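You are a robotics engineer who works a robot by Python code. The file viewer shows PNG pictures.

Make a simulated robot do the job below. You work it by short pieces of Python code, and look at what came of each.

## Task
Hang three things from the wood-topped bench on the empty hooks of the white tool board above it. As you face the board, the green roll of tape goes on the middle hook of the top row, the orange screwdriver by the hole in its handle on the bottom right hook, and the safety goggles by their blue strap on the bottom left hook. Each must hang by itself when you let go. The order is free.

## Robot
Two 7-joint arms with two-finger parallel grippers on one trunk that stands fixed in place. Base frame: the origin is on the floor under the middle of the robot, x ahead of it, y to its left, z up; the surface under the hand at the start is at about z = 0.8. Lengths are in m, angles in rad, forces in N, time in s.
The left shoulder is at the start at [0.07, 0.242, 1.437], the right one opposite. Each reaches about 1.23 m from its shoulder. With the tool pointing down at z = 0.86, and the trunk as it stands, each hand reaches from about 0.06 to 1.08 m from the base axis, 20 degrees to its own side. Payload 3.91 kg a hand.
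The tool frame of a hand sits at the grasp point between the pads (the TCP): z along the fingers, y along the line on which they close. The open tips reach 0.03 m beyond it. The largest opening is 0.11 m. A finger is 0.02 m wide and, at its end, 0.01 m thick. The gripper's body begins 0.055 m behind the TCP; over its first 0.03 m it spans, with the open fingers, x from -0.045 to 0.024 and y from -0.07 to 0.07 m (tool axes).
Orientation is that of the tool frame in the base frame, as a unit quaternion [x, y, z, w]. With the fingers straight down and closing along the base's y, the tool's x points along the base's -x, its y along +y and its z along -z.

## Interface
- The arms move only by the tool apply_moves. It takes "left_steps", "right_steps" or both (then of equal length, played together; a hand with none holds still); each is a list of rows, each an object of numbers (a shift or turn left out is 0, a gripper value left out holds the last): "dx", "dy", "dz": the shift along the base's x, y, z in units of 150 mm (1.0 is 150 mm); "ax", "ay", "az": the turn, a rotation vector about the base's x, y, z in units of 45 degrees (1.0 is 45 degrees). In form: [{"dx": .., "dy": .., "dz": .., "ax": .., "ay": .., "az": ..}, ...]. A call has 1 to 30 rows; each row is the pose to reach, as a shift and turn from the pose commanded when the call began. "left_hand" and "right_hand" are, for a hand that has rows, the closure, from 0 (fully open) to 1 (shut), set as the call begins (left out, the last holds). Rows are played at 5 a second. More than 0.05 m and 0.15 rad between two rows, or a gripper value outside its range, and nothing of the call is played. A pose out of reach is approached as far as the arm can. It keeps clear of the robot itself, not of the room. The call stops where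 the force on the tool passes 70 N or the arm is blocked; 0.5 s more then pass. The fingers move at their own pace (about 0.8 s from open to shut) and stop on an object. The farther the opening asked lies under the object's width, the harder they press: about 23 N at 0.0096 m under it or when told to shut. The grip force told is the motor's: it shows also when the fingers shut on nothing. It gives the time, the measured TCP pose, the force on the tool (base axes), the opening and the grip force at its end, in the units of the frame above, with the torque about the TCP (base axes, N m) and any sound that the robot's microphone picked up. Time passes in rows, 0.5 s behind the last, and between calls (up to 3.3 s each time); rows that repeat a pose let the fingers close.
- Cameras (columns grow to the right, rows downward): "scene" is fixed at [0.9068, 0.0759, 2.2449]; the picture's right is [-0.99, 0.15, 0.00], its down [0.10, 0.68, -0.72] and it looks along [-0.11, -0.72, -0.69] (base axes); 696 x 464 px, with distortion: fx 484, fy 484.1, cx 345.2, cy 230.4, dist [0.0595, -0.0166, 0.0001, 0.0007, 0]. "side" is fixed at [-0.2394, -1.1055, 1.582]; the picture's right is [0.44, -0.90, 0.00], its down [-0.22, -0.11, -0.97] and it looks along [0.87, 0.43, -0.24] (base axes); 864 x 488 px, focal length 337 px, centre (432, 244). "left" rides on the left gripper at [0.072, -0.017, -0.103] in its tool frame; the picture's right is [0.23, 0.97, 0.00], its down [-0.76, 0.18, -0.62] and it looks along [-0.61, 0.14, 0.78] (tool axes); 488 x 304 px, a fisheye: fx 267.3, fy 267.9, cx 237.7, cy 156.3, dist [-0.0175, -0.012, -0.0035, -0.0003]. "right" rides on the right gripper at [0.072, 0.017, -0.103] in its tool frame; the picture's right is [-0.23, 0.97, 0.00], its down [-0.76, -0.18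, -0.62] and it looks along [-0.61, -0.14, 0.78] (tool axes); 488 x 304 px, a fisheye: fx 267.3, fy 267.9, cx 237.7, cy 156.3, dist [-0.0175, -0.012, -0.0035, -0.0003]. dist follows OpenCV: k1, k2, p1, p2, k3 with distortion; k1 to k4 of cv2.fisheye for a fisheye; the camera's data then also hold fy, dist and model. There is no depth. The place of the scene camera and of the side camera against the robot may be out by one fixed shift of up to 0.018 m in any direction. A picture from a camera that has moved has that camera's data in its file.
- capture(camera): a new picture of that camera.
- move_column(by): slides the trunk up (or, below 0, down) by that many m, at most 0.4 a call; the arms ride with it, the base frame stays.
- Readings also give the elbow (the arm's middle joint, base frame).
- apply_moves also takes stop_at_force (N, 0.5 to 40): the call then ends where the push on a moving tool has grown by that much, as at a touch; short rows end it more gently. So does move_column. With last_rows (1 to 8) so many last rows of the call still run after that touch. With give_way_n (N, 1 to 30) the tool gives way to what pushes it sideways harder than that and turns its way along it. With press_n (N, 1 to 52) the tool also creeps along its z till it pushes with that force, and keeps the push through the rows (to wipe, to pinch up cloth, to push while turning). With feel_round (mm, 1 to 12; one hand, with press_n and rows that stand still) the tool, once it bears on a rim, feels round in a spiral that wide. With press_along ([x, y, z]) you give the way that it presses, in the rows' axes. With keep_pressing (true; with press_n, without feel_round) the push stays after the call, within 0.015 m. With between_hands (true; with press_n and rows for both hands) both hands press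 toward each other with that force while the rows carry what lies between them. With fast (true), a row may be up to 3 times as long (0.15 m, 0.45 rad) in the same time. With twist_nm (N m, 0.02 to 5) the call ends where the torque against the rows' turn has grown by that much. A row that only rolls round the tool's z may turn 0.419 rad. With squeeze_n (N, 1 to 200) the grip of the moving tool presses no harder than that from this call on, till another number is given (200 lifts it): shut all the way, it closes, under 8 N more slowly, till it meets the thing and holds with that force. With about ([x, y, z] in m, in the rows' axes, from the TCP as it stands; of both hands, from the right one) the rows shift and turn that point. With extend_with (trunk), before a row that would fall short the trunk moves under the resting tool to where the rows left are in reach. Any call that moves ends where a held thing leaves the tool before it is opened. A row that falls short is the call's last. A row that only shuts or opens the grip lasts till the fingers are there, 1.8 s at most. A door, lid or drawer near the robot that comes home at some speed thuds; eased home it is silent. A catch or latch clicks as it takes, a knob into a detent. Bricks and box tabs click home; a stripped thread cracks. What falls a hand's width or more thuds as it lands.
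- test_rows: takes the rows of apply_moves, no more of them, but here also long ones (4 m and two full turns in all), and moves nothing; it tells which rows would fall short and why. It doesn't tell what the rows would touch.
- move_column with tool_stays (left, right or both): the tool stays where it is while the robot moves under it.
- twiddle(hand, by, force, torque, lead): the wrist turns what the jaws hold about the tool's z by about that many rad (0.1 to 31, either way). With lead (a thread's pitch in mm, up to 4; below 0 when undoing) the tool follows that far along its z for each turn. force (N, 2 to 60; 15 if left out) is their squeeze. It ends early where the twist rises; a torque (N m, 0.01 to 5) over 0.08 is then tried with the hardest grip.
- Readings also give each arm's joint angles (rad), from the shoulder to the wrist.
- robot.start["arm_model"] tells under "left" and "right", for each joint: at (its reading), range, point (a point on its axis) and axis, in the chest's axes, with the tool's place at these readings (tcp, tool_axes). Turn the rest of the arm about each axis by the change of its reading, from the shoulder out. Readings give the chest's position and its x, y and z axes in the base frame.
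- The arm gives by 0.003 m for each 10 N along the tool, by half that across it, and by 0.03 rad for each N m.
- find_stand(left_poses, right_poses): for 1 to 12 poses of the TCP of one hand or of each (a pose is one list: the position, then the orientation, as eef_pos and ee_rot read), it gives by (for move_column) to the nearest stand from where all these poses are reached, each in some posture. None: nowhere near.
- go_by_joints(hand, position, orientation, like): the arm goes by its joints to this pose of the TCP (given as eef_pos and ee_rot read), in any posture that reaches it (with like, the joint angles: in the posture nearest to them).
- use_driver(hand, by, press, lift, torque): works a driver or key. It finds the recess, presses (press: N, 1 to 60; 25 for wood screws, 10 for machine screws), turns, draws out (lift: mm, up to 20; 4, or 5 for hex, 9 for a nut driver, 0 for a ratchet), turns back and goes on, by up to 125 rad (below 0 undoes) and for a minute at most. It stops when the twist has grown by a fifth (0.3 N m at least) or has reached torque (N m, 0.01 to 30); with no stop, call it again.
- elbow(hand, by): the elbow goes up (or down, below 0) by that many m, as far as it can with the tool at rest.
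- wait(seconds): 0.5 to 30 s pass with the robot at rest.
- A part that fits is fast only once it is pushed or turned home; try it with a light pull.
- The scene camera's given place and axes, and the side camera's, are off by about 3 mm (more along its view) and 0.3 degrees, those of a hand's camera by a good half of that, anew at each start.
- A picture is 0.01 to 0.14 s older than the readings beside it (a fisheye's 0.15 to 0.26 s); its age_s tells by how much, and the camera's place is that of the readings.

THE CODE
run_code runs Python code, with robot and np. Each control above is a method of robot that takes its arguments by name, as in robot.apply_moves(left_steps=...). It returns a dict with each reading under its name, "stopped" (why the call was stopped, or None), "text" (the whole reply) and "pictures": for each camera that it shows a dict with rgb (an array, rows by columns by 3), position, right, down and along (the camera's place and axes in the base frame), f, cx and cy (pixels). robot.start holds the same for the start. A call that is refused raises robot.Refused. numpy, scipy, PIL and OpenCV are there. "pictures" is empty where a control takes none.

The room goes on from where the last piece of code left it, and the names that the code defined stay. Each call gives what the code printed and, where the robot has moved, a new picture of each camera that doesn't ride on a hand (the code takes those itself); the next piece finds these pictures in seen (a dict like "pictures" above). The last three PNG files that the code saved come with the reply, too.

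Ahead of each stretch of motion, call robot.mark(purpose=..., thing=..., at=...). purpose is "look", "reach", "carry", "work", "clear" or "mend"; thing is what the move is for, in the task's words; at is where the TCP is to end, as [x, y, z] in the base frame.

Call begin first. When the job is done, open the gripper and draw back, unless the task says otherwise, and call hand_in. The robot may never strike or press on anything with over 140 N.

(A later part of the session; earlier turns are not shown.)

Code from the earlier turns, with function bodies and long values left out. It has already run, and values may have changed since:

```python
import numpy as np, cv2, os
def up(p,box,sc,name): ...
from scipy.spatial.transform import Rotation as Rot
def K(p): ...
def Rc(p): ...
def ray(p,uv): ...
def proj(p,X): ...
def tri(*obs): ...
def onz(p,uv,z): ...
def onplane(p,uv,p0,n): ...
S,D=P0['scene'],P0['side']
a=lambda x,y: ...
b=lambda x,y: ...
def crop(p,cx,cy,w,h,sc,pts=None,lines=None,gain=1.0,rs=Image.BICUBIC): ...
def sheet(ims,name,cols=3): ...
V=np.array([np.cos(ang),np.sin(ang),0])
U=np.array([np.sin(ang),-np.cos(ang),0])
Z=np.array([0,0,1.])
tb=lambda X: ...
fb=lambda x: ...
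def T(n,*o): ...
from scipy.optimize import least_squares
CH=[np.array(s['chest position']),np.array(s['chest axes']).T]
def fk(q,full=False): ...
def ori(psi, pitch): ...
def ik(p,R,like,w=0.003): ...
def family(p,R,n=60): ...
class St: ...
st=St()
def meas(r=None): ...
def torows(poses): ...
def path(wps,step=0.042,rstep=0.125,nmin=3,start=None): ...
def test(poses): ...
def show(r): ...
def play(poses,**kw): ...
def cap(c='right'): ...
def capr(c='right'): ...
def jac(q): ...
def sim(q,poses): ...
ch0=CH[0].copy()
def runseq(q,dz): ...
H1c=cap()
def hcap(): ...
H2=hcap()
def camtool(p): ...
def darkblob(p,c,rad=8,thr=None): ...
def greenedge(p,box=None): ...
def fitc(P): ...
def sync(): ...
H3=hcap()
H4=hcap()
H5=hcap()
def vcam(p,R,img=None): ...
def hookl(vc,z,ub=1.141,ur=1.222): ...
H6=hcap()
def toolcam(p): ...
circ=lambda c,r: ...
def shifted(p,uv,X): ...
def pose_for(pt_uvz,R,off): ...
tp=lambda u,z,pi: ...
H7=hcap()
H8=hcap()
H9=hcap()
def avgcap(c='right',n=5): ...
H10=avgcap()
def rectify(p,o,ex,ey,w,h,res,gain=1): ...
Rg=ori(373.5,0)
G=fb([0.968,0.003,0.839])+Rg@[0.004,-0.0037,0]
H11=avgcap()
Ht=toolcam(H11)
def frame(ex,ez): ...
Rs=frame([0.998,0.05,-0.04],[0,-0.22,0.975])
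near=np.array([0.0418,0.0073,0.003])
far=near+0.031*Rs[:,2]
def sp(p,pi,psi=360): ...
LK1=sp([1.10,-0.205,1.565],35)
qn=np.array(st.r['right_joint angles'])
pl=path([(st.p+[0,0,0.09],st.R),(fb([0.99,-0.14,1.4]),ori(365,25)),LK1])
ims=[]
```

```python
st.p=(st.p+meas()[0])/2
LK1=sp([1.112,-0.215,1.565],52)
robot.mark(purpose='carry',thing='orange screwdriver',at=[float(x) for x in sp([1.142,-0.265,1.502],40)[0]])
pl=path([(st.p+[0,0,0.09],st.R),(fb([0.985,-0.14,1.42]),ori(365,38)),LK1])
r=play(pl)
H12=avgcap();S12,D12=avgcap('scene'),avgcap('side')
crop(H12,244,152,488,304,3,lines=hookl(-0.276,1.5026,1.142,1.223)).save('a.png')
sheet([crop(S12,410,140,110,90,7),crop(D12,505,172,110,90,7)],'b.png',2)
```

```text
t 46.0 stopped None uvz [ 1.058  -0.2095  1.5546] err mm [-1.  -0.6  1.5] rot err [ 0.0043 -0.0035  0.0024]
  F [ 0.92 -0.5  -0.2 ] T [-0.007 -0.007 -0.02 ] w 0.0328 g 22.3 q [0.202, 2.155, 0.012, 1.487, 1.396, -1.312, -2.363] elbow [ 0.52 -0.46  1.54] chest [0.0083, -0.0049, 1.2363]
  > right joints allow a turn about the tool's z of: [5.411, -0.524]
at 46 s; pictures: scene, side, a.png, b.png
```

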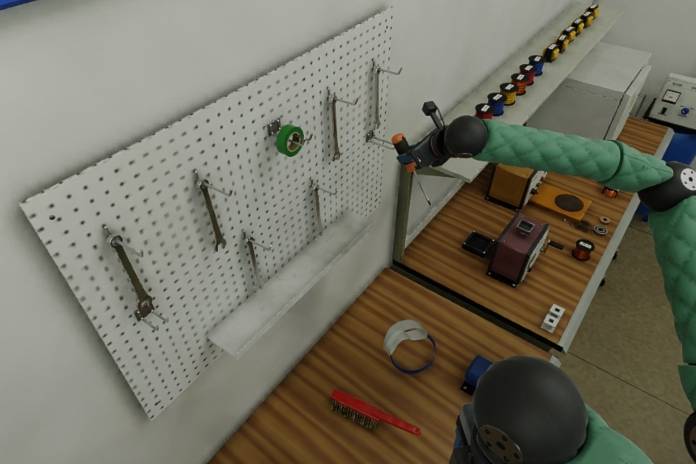

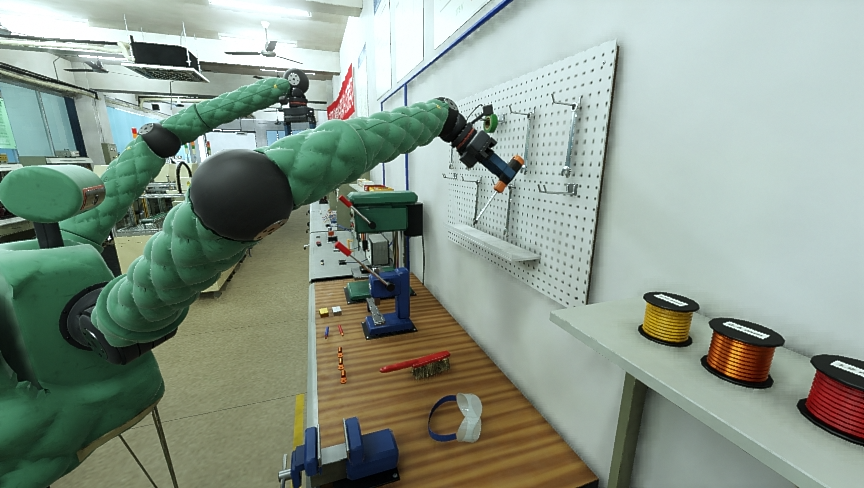

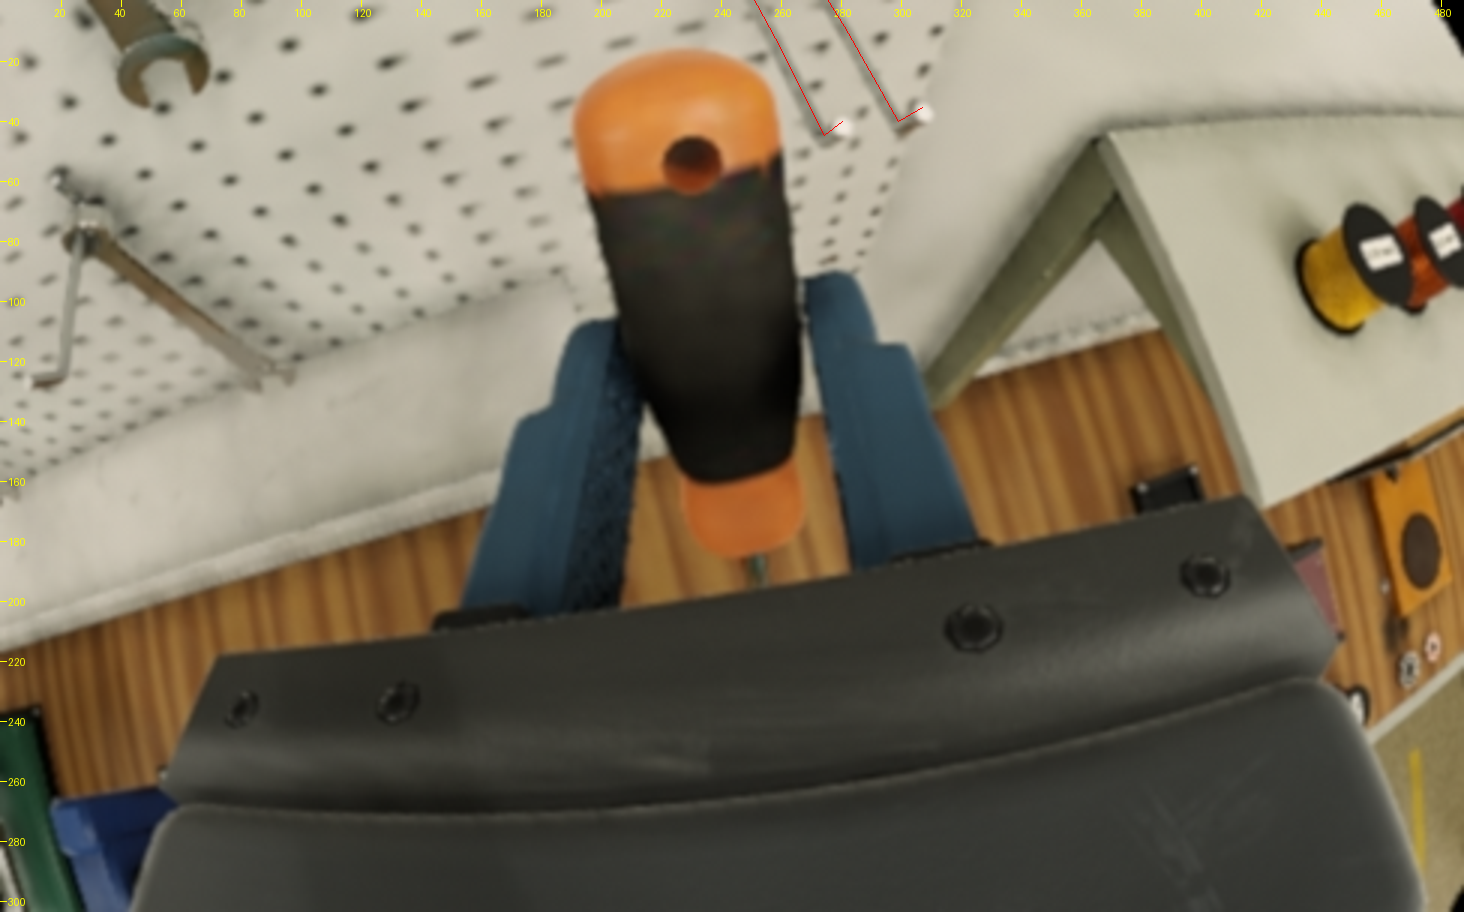

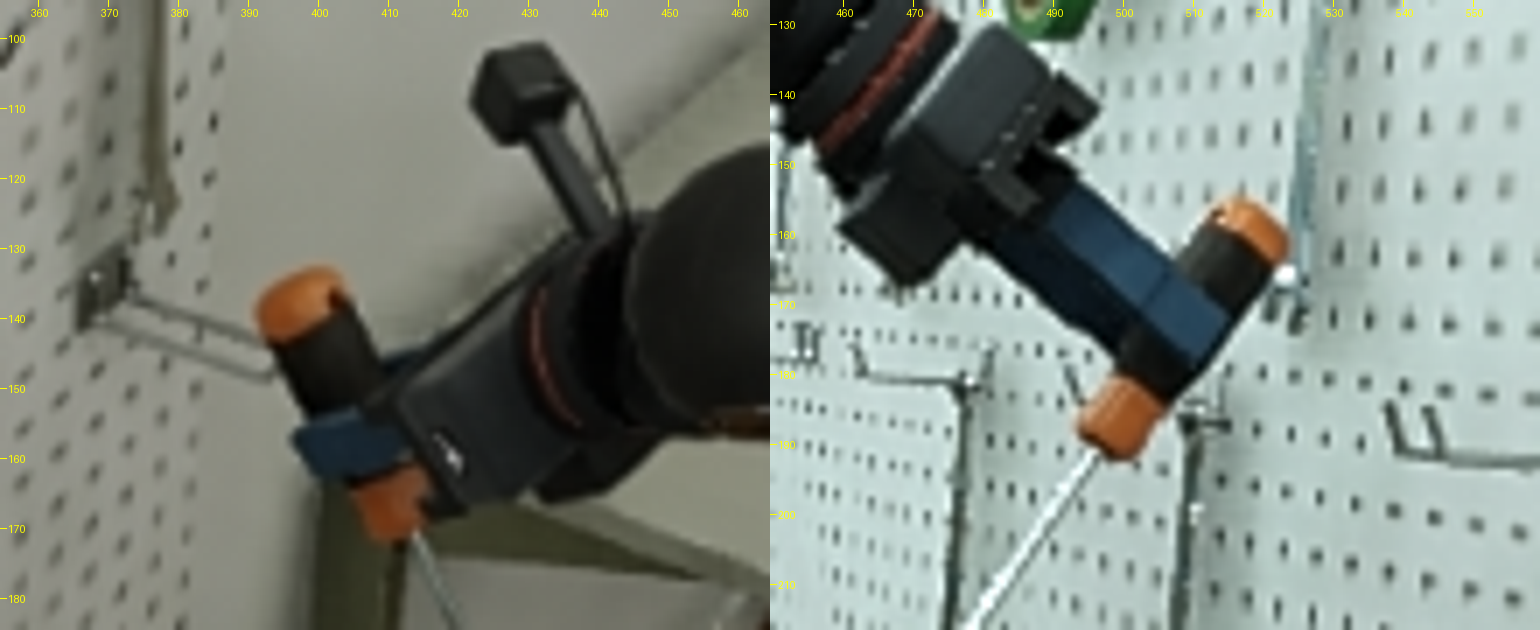

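```python
sheet([crop(H12,288,36,60,48,10),crop(H12,230,52,30,24,20,gain=2.2),crop(S12,399,141,30,24,20,gain=1.6),crop(D12,516,162,30,24,20),crop(S12,425,195,40,32,15,gain=1.4),crop(D12,477,216,40,32,15)],'a.png',2)
Ht=toolcam(H12)
rectify(Ht,[0.0,0,0.018],[0,1,0],[-1,0,0],500,1300,0.0001,1.3).save('b.png')
print(camtool(H12),camtool(H11),camtool(H10))
```

```text
(array([ 0.0727,  0.0176, -0.1045]), array([[-0.227 , -0.7618, -0.6067],
       [ 0.9739, -0.1773, -0.1419],
       [ 0.0005, -0.6231,  0.7821]])) (array([ 0.0714,  0.0164, -0.1027]), array([[-0.2249, -0.7623, -0.6069],
       [ 0.9744, -0.1762, -0.1398],
       [-0.0004, -0.6228,  0.7824]])) (array([ 0.0724,  0.0182, -0.1051]), array([[-0.2243, -0.7626, -0.6068],
       [ 0.9745, -0.1749, -0.1404],
       [ 0.0009, -0.6228,  0.7824]]))
at 46 s; pictures: a.png, b.png
```

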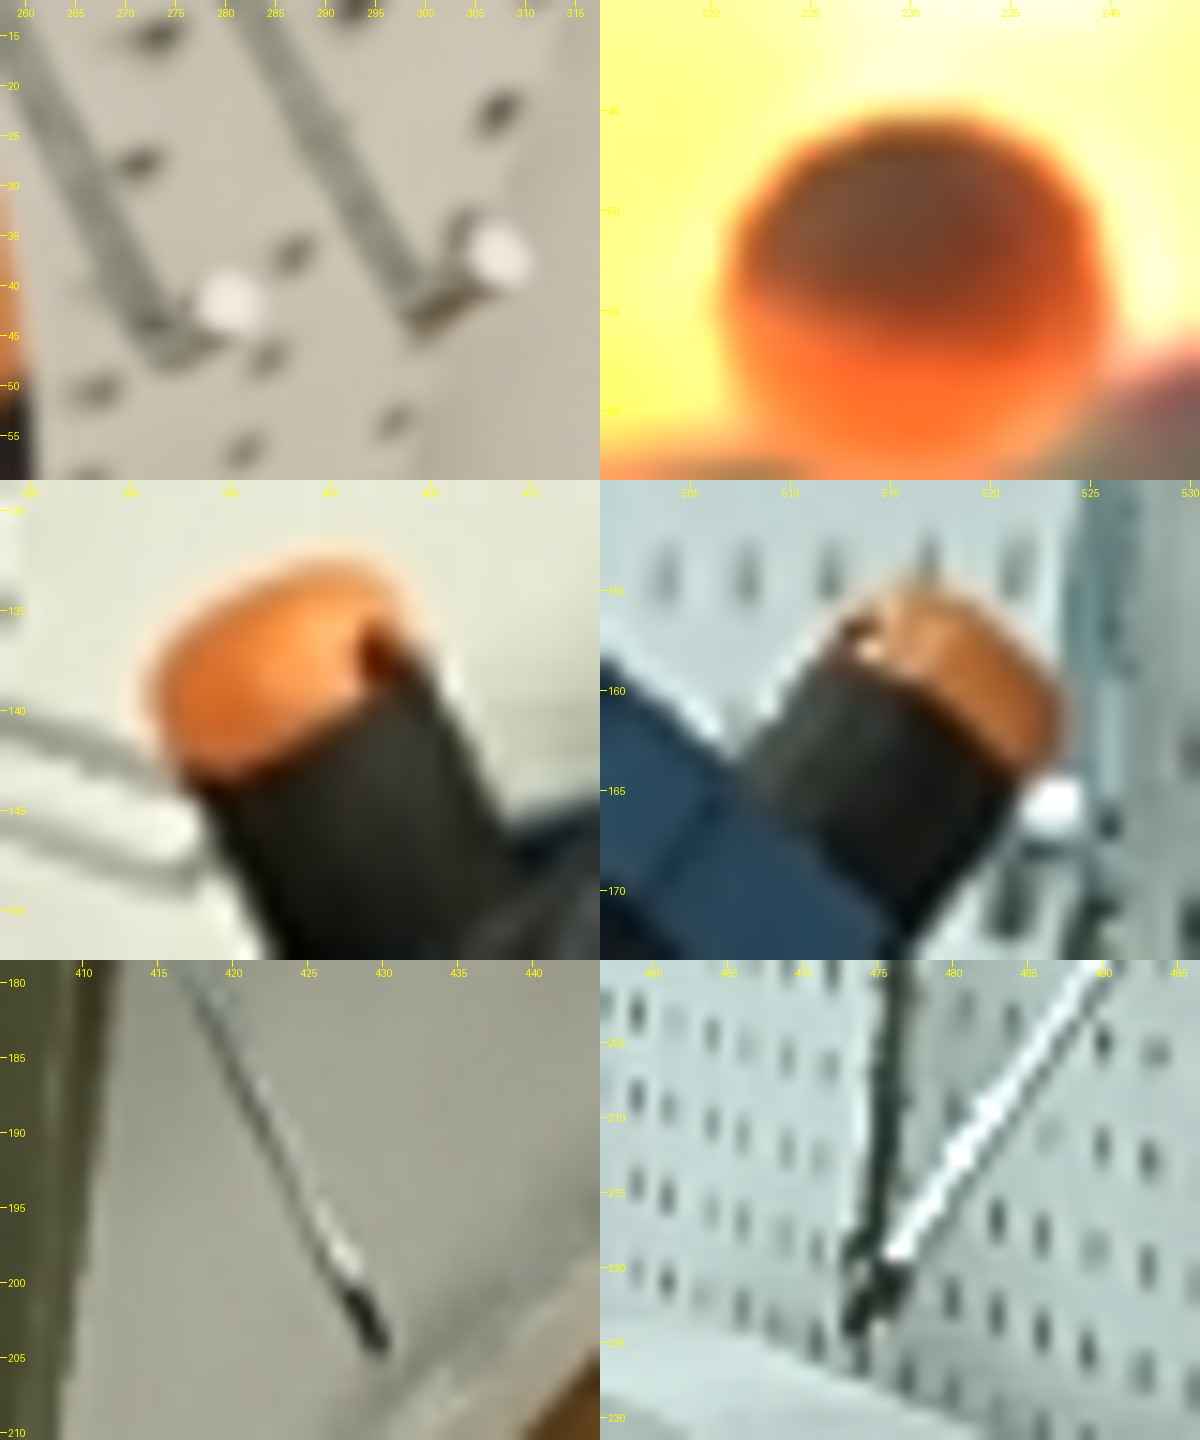

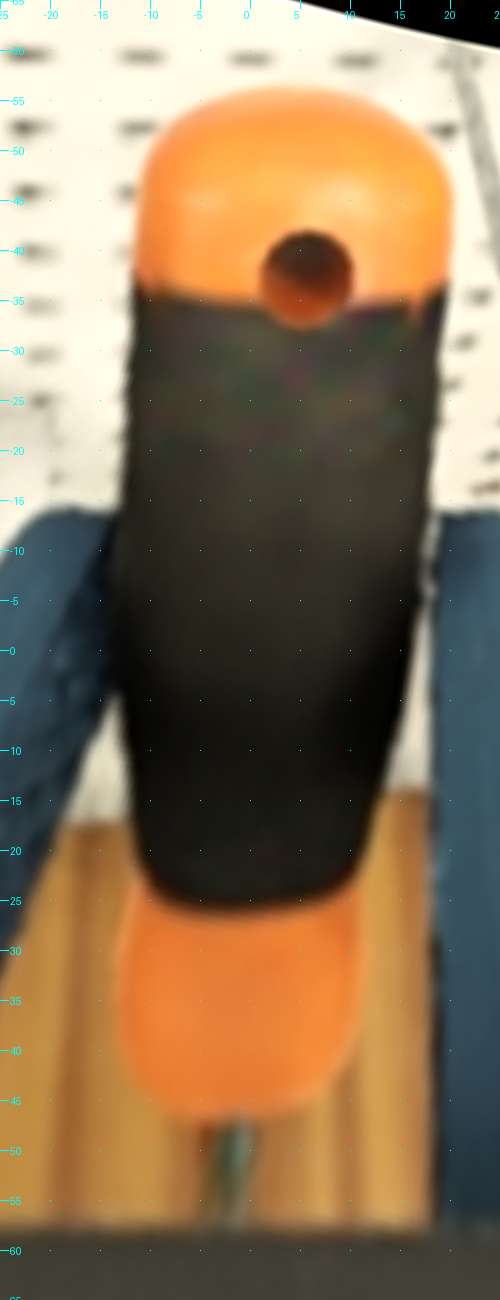

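```python
allH=[H1c,H2,H3,H4,H5,H6,H7,H8,H9,H10,H11,H12]
cts=np.array([camtool(h)[0] for h in allH]);print(cts.mean(0),cts.std(0))
CT=cts.mean(0);CR=Rot.from_matrix(np.array([camtool(h)[1] for h in allH])).mean().as_matrix()
def tcpcam(h):
    R=Rc(h)@CR.T;return h['position']-R@CT,R
def sh(p,d): c=dict(p);c['position']=p['position']+d;return c
obs={'Lt':[(395.6,144.5),(537.8,184.3),(280.4,41.7)],'Rt':[(400.2,140.8),(543.4,184.8),(307.2,37.2)],'Lb':[(393,148.8),(539.7,191.2),(273.7,46.7)],'Rb':[(397.3,145.2),(545.5,192.2),(299.2,43.5)],'near':[(402.3,137.2),(513.3,157.0),(230.3,54.5)]}
t,R=tcpcam(H12);g=fb([0.0092,-0.0075,-0.007])
X0=np.array([tri((sh(S,g),o[0]),(sh(D,g),o[1]),(H12,o[2]))[0] for o in obs.values()])
def f(x):
    X=x[:15].reshape(5,3);a_,b_=x[15:18],x[18:21];O=np.array(list(obs.values()))
    return np.r_[(proj(sh(S,a_),X)-O[:,0]).ravel()/.3,(proj(sh(D,b_),X)-O[:,1]).ravel()/.3,(proj(H12,X)-O[:,2]).ravel()/.5,(a_-g)/.002,(b_-g)/.002,(((X[4]-t)@R)[2]-0.003)/.0015]
rr=least_squares(f,np.r_[X0.ravel(),g,g],x_scale=0.001);X=rr.x[:15].reshape(5,3);gS,gD=rr.x[15:18],rr.x[18:]
print(np.round(rr.fun,1));print(tb(X),tb(gS),tb(gD));print('near tool',(X[4]-t)@R)
tipp=tri((sh(S,gS),(430,205.3)),(sh(D,gD),(473,224.5)));butt=tri((sh(S,gS),(396.3,134.3)),(sh(D,gD),(520.5,157.3)))
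print((tipp[0]-t)@R,tipp[1],(butt[0]-t)@R,butt[1]);ax=(butt[0]-tipp[0])@R;print(ax/np.linalg.norm(ax))
print('tcp cam-meas',tb(t-meas()[0]),'cam-cmd',tb(t-st.p))
```

```text
[ 0.0723  0.0167 -0.1038] [0.0006 0.0009 0.0008]
[ 0.3 -0.1 -0.  -0.3 -0.7  0.3  0.2  0.7  0.5 -0.3  0.4 -0.2  0.2 -0.1  0.5 -0.7 -0.2 -0.1 -1.3  0.4 -0.2  0.2 -0.1  0.2  0.3  0.5  0.1 -0.5 -0.
 -0.3 -0.5  0.5 -0.5 -0.2  0.9  1.6  1.4]
[[ 1.1313 -0.2637  1.5207]
 [ 1.1309 -0.2854  1.5209]
 [ 1.1387 -0.2632  1.5042]
 [ 1.1381 -0.2855  1.5033]
 [ 1.0875 -0.2158  1.5846]] [ 0.0078 -0.0074 -0.008 ] [ 0.0077 -0.0064 -0.0037]
near tool [0.0413 0.0063 0.0051]
[-0.1486 -0.0119  0.0315] [0.0003292482167458302, 0.00032924821674570133] [0.0534 0.0065 0.0207] [0.00028614609536237575, 0.00028614609536238713]
[ 0.9945  0.0902 -0.0532]
tcp cam-meas [-0.0004 -0.0007  0.0008] cam-cmd [-0.0014 -0.0013  0.0023]
at 46 s; pictures: none, as the robot has not moved
```

```python
Rs=frame([0.996,0.078,-0.055],[0.07,-0.205,0.975]);near=np.array([0.0415,0.0064,0.0042]);far=near+0.0305*Rs[:,2]
Lt=np.array([1.132,-0.264,1.520]);Rt_=np.array([1.1317,-0.2857,1.520])
axd=lambda pi:np.array([np.sin(np.radians(pi)),0,-np.cos(np.radians(pi))])
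st.p=(st.p+tcpcam(H12)[0])/2
r=play(path([sp(Lt-0.022*axd(28)+[0,0.004,0],31),sp(Lt-0.007*axd(28),28)],step=0.02,rstep=0.08))
H13=avgcap();S13,D13=avgcap('scene'),avgcap('side')
sheet([crop(H13,240,40,100,80,7,lines=hookl(-0.2748,1.5035,1.14,1.222)),crop(S13,398,138,40,32,17,gain=1.4),crop(D13,536,180,40,32,17),crop(H13,240,40,100,80,7)],'a.png',2)
def insd(h,X):
    t,R=tcpcam(h);return ((fb(X)-t)@R-far)@Rs
print(insd(H13,Lt),insd(H13,Rt_))
```

```text
t 48.1 stopped None uvz [ 1.0761 -0.2576  1.5373] err mm [ 1.1  2.  -1.3] rot err [ 0.0044 -0.0021  0.0002]
  F [-0.07 -0.64 -0.5 ] T [-0.021 -0.007  0.01 ] w 0.0328 g 22.7 q [0.026, 2.168, 0.094, 1.185, 1.71, -1.585, -2.724] elbow [ 0.55 -0.42  1.54] chest [0.0085, -0.0059, 1.236]
  > right joints allow a turn about the tool's z of: [5.934, -0.175]
[-0.0014 -0.0004  0.0054] [-0.0016  0.0213  0.0051]
at 48 s; pictures: scene, side, a.png
```

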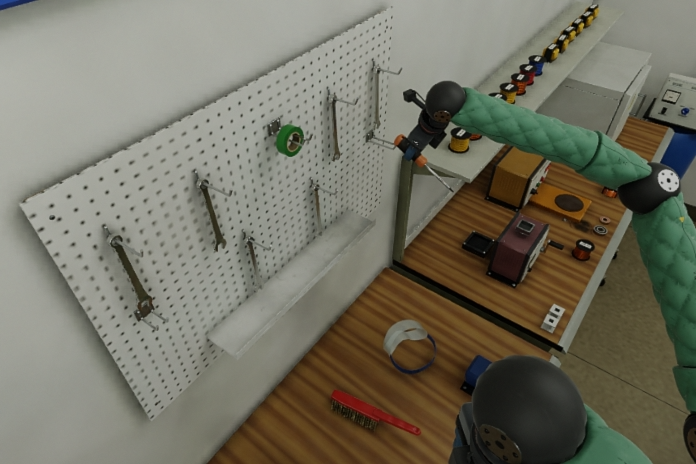

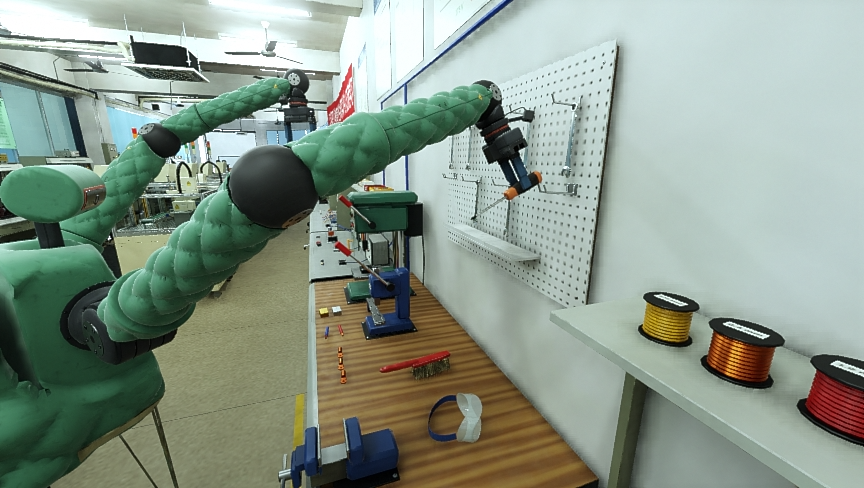

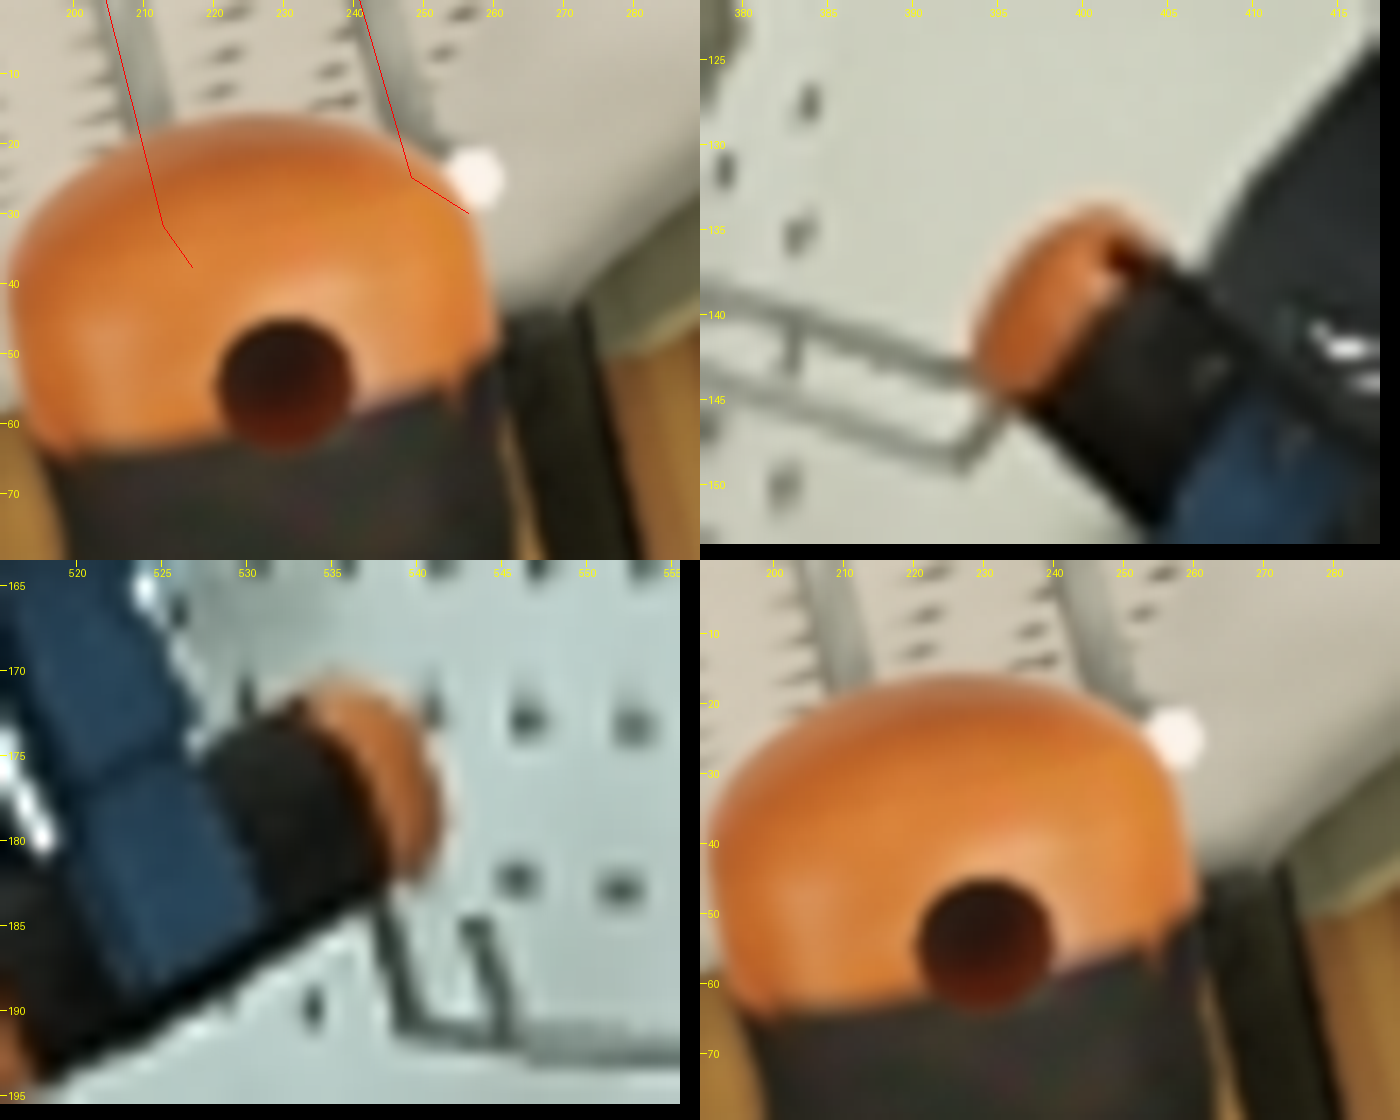

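```python
def sdcam(h):
    c=dict(h);c['position']=(CT-far)@Rs;c['right'],c['down'],c['along']=(Rs.T@CR).T;return c
for z in (0.002,0.005,0.008): print(onz(sdcam(H13),(257.2,25.2),z))
print('near',onz(sdcam(H13),(230.2,54.5),-0.0305))
T('Rt',(H12,(307.2,37.2)),(H13,(257.2,25.2)))
# spacing from mid hook close view
for n,o in {'Lt':[(150,128.3),(207.5,199)],'Rt':[(138.8,103.6),(191,165.5)]}.items(): T(n,(H6,o[0]),(H8,o[1]))
print(tb(onz(H12,(280.4,41.7),1.520)),tb(onz(H12,(307.2,37.2),1.520)))
t,R=tcpcam(H13)
W=lambda P:t+(far+np.array(P)@Rs.T)@R.T
ring=[[0,0.0153*np.cos(a),-0.0153+0.0153*np.sin(a)] for a in np.linspace(0,6.284,30)]
L=[W([[0,0,-0.0305],[0,0,0.02]]),W(ring),W(circ([0,0,0],0.004)),W(circ([0,0,-0.0305],0.004))]
sheet([crop(sh(S13,gS),398,138,40,32,17,gain=1.4,lines=L),crop(sh(D13,gD),536,180,40,32,17,lines=L)],'a.png',2)
```

```text
[0.0021 0.0214 0.002 ]
[0.0014 0.0222 0.005 ]
[0.0006 0.023  0.008 ]
near [ 0.     -0.0001 -0.0305]
Rt base [ 0.6043 -1.0044  1.5138] uvz [ 1.136  -0.2889  1.5138] [0.0004 0.0004]
Lt base [ 0.8723 -0.7346  1.7223] uvz [1.1367 0.0914 1.7223] [0.001 0.001]
Rt base [ 0.8556 -0.7492  1.7224] uvz [1.1352 0.0693 1.7224] [0.001 0.001]
[ 1.1319 -0.2641  1.52  ] [ 1.1316 -0.286   1.52  ]
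at 48 s; pictures: a.png
```

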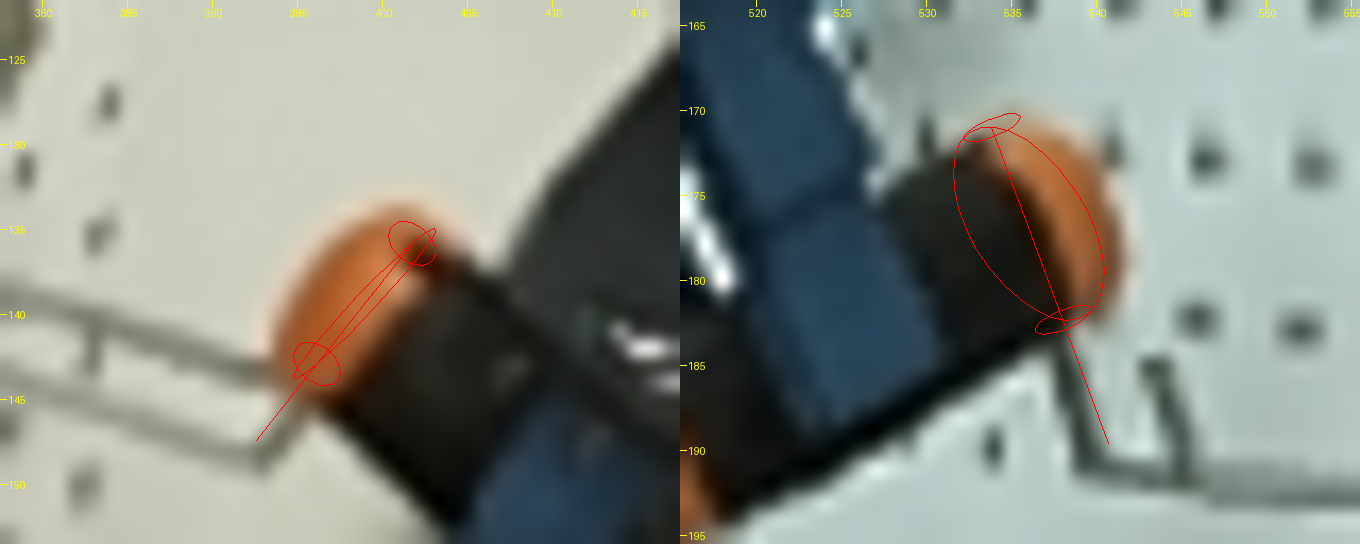

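```python
def rel(d,dpitch=0,about=(0,0,0),base=None):
    # shift d in the screwdriver's axes; pitch up by dpitch deg about a point given from the far mouth
    p,R=base or (st.p,st.R);A=R@Rs;c=p+R@(far+Rs@np.array(about,float))
    Q=Rot.from_rotvec(-V*np.radians(dpitch)).as_matrix()
    return (c+Q@(p-c)+A@np.array(d,float),Q@R)
P13=(st.p.copy(),st.R.copy())
zs=[0.0003,0.001,0.002,0.003,0.004,0.005,0.006,0.007,0.0085,0.010,0.0115,0.013,0.0145,0.0155,0.016]
r=play([rel([0.0014-0.04*z,0,z]) for z in zs],stop_at_force=2.5)
def look(name='a.png'):
    H=avgcap(n=3);S_,D_=avgcap('scene',3),avgcap('side',3)
    sheet([crop(H,240,50,120,100,6,gain=1.2),crop(S_,398,142,45,37,16,gain=1.4),crop(D_,538,186,45,37,16),crop(H,230,54,36,30,20,gain=2.2)],name,2)
    return H,S_,D_
H14,S14,D14=look()
```

```text
t 51.3 stopped None uvz [ 1.0838 -0.2607  1.5247] err mm [ 0.7 -1.2 -0.1] rot err [ 0.0033 -0.0047  0.0003]
  F [-0.64  0.22 -0.9 ] T [-0.014 -0.014  0.   ] w 0.0328 g 23.1 q [0.016, 2.164, 0.079, 1.183, 1.716, -1.559, -2.724] elbow [ 0.55 -0.42  1.54] chest [0.0089, -0.007, 1.2359]
  > right joints allow a turn about the tool's z of: [5.934, -0.175]
at 51 s; pictures: scene, side, a.png
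```

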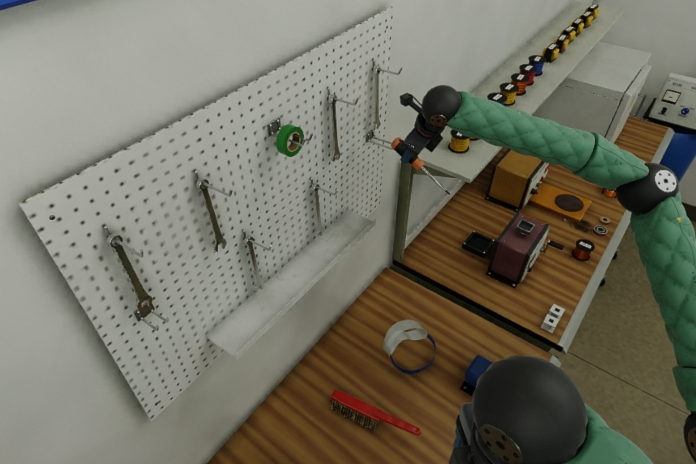

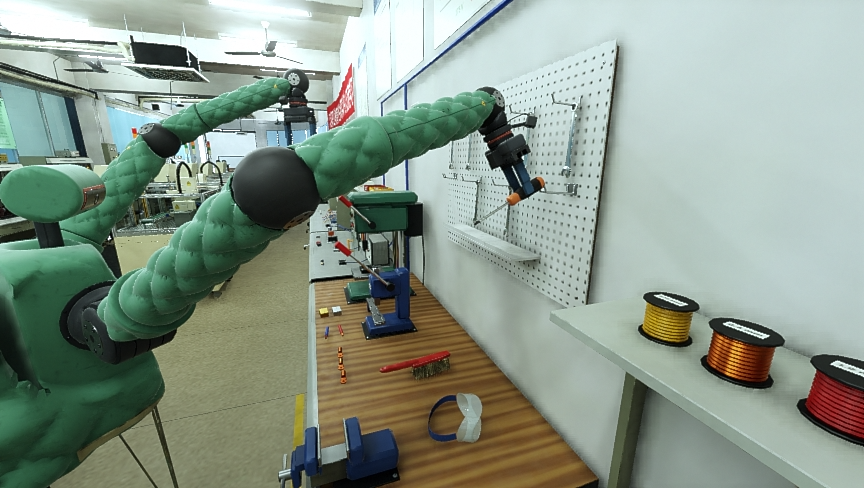

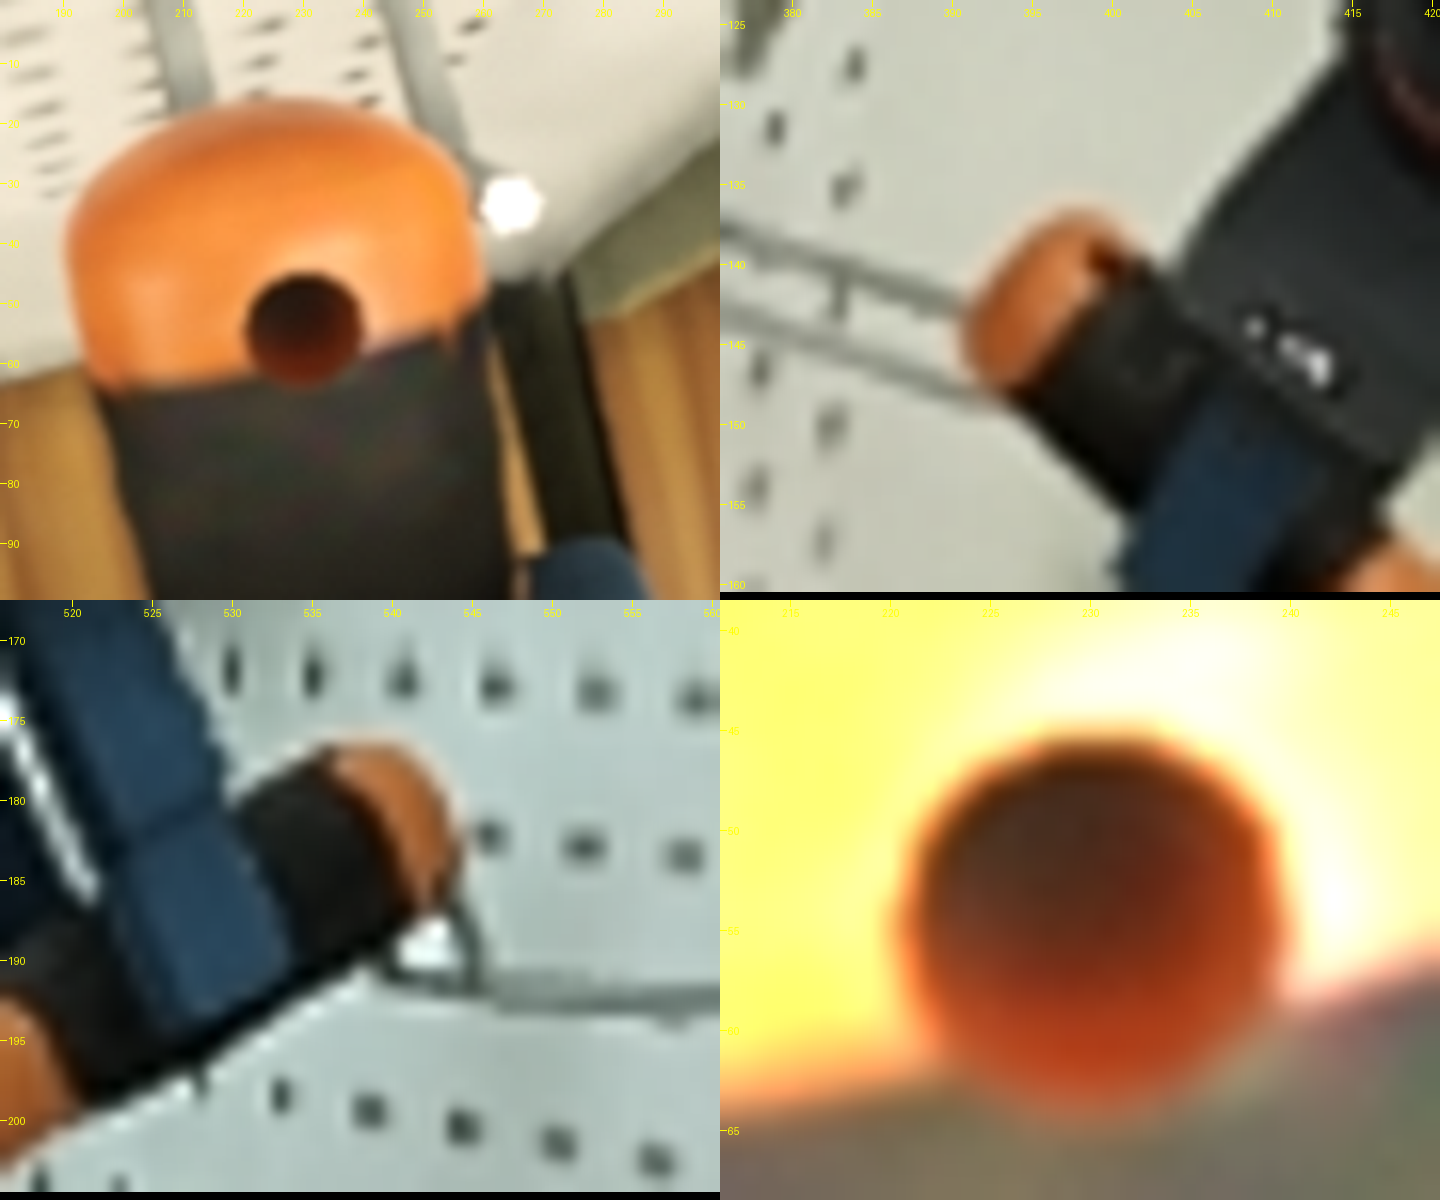

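```python
for z in (-0.010,-0.012,-0.014): print(onz(sdcam(H14),(264.7,33.6),z))
print('moved',((meas()[0]-H13['tcp'][0])@(st.R@Rs)),((H14['position']-H13['position'])@(st.R@Rs)))
# planar check of bend vs bore
def needw(depth,a,Lb=0.0305,Lt=0.018,bend=61):
    # bend point 'depth' inside the far mouth, tip at angle a to the bore
    a=np.radians(a);b=np.radians(bend)-a
    s=np.linspace(0,Lt,50);P=np.r_[np.c_[s*np.sin(a),depth+s*np.cos(a)],np.c_[np.linspace(0,.08,400)*np.sin(b),depth-np.linspace(0,.08,400)*np.cos(b)]]
    m=(P[:,1]>=0)&(P[:,1]<=Lb);return np.ptp(P[m,0])
for d in (0,0.002,0.004,0.006,0.01,0.015,0.02,0.025):
    w=[needw(d,a) for a in range(0,62)];print(d,np.argmin(w),round(min(w)*1000,1))
crop(H8,215,170,90,80,12).save('a.png')
rectify(H8,fb([1.142,0.069,1.71]),U,-Z,600,500,0.0001).save('b.png')
```

```text
[ 0.0002  0.0215 -0.01  ]
[ 0.0008  0.0209 -0.012 ]
[ 0.0014  0.0204 -0.014 ]
moved [0.0009 0.0032 0.0148] [ 0.0004 -0.      0.0147]
0 0 0.0
0.002 8 2.6
0.004 13 4.3
0.006 18 5.6
0.01 24 7.5
0.015 30 9.0
0.02 39 8.3
0.025 48 6.0
at 51 s; pictures: a.png, b.png
```

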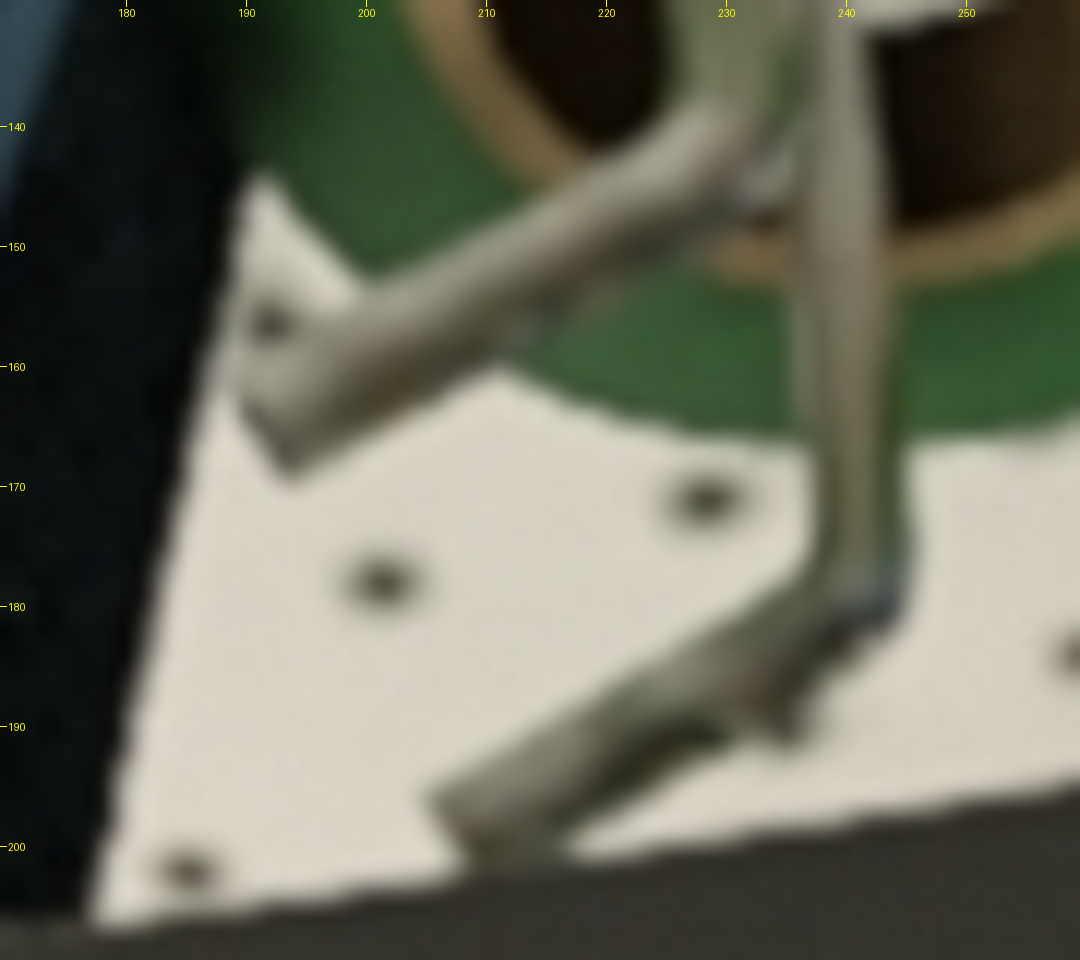

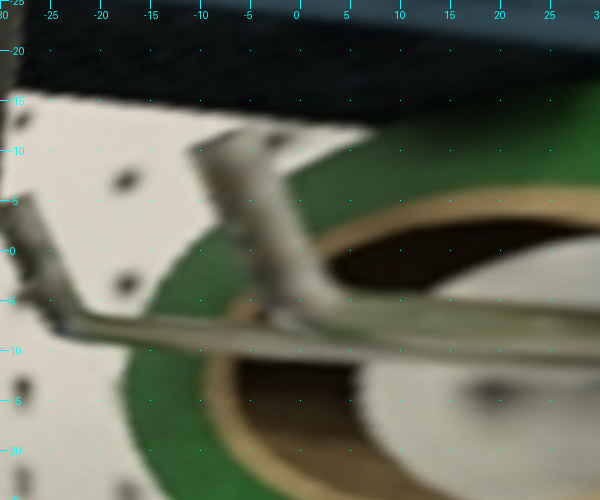

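```python
P14=(st.p.copy(),st.R.copy());b0=np.array([-0.0002,-0.0006,0.0063])
TD=[-0.0063,-0.002,0,0.002,0.004,0.006,0.010,0.015,0.020,0.025,0.031,0.04,0.08]
TX=[-0.0002,-0.0012,-0.0017,-0.002,-0.0023,-0.003,-0.004,-0.0046,-0.004,-0.003,-0.001,0,0]
TA=[3,5,8,11,14.5,18.5,24.5,30,39,48,57,61,61]
def bp(d,dx=0,da=0,dy=0):
    x=np.interp(d,TD,TX)+dx;a_=np.interp(d,TD,TA)+da
    q=rel([0,0,0],a_-3,b0,base=P14)
    return rel(b0-np.array([x,dy,-d]),base=q)
ds=[-0.005,-0.0035,-0.002,-0.001,0,0.001,0.002,0.0028,0.0036,0.0044,0.0052,0.006]
r=play([bp(d) for d in ds],stop_at_force=2.5)
H15,S15,D15=look()
def where(h):
    t0,R0_=tcpcam(H14);Bw=t0+R0_@(far+Rs@b0);t,R=tcpcam(h)
    print('bend in sd',((Bw-t)@R-far)@Rs,'a',3-np.degrees(Rot.from_matrix(R@R0_.T).as_rotvec()@V))
where(H15)
```

```text
t 53.8 stopped stopped in row 10 (right hand): the force on the tool changed by as much as was asked; the commanded pose now lies on the row's line, as far along as the tool got uvz [ 1.0883 -0.2596  1.5087] err mm [0. 0. 0.] rot err [0. 0. 0.]
  F [-0.07  0.21 -0.5 ] T [-0.007 -0.021 -0.03 ] w 0.0328 g 22.3 q [0.119, 2.119, 0.017, 1.316, 1.571, -1.422, -2.606] elbow [ 0.55 -0.45  1.52] chest [0.0087, -0.007, 1.2359]
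  > right joints allow a turn about the tool's z of: [5.585, -0.349]
  > stopped in row 10 (right hand): the force on the tool changed by as much as was asked; the commanded pose now lies on the row's line, as far along as the tool got
bend in sd [-0.0015 -0.0001 -0.0035] a 12.925786480552162
at 54 s; pictures: scene, side, a.png
```

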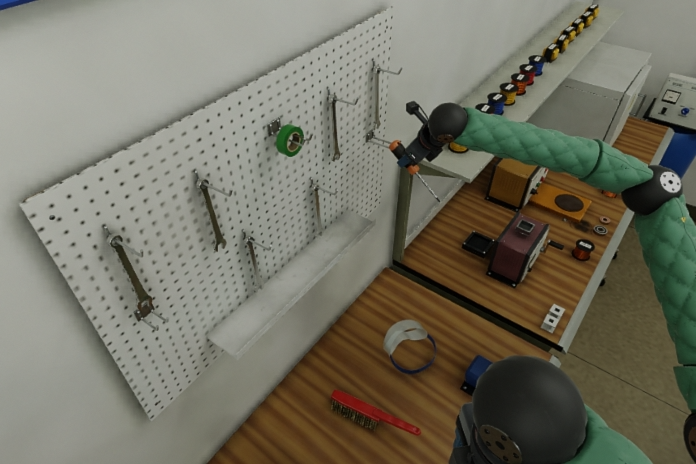

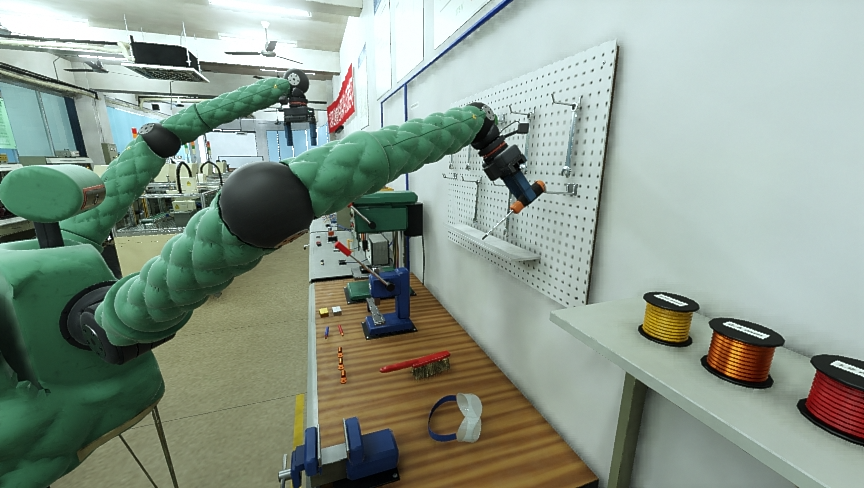

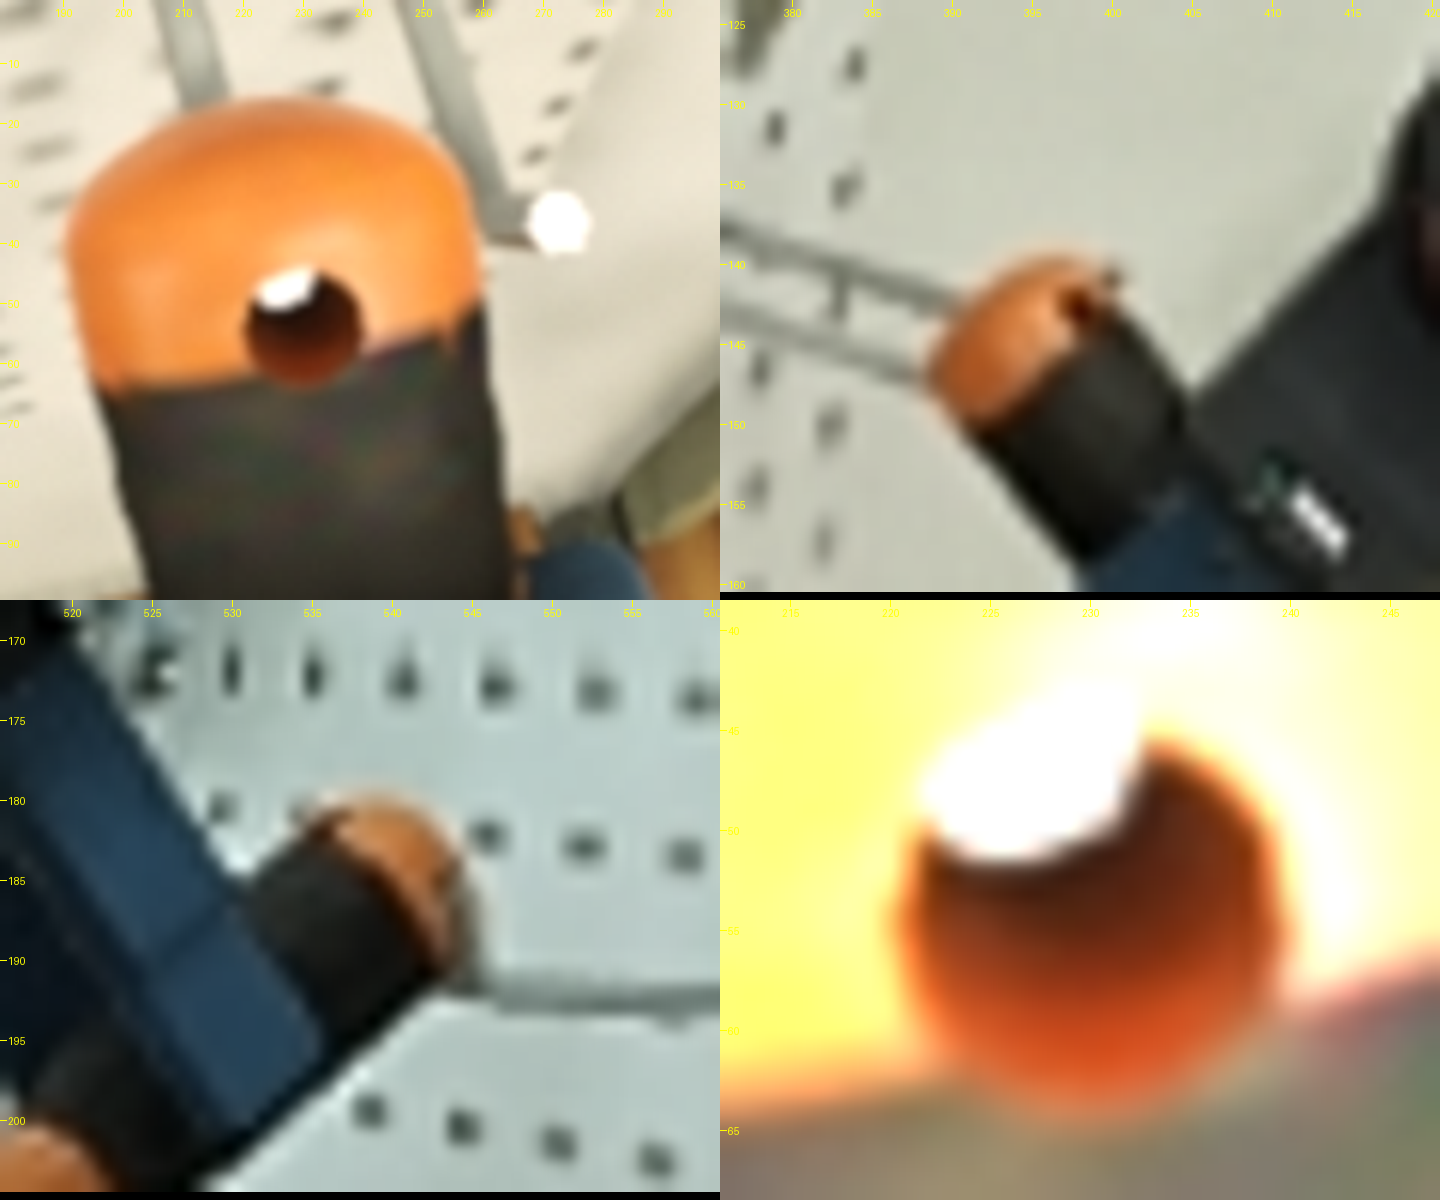

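```python
for z in (-0.019,-0.021,-0.023):
    A,Bq=onz(sdcam(H15),(226.8,46.3),z),onz(sdcam(H15),(272.7,36.5),z);print(A,Bq,np.linalg.norm(A-Bq))
for z in (-0.002,-0.004): print('Rbend',onz(sdcam(H15),(261.3,36.8),z))
print(np.linalg.norm(onz(H12,(280.4,41.7),1.519)-onz(H12,(307.2,37.2),1.519)))
sheet([crop(H15,245,40,80,60,9),crop(H14,245,40,80,60,9),crop(H15,240,130,160,120,4),crop(H14,240,130,160,120,4)],'a.png',2)
```

```text
[ 0.0002  0.0006 -0.019 ] [ 0.0007  0.0226 -0.019 ] 0.022000723722196386
[ 0.0009  0.0004 -0.021 ] [ 0.0014  0.022  -0.021 ] 0.02162440985592057
[ 0.0015  0.0001 -0.023 ] [ 0.002   0.0213 -0.023 ] 0.021248095989644767
Rbend [-0.0037  0.0217 -0.002 ]
Rbend [-0.003   0.0212 -0.004 ]
0.022026720282848872
at 54 s; pictures: a.png
```

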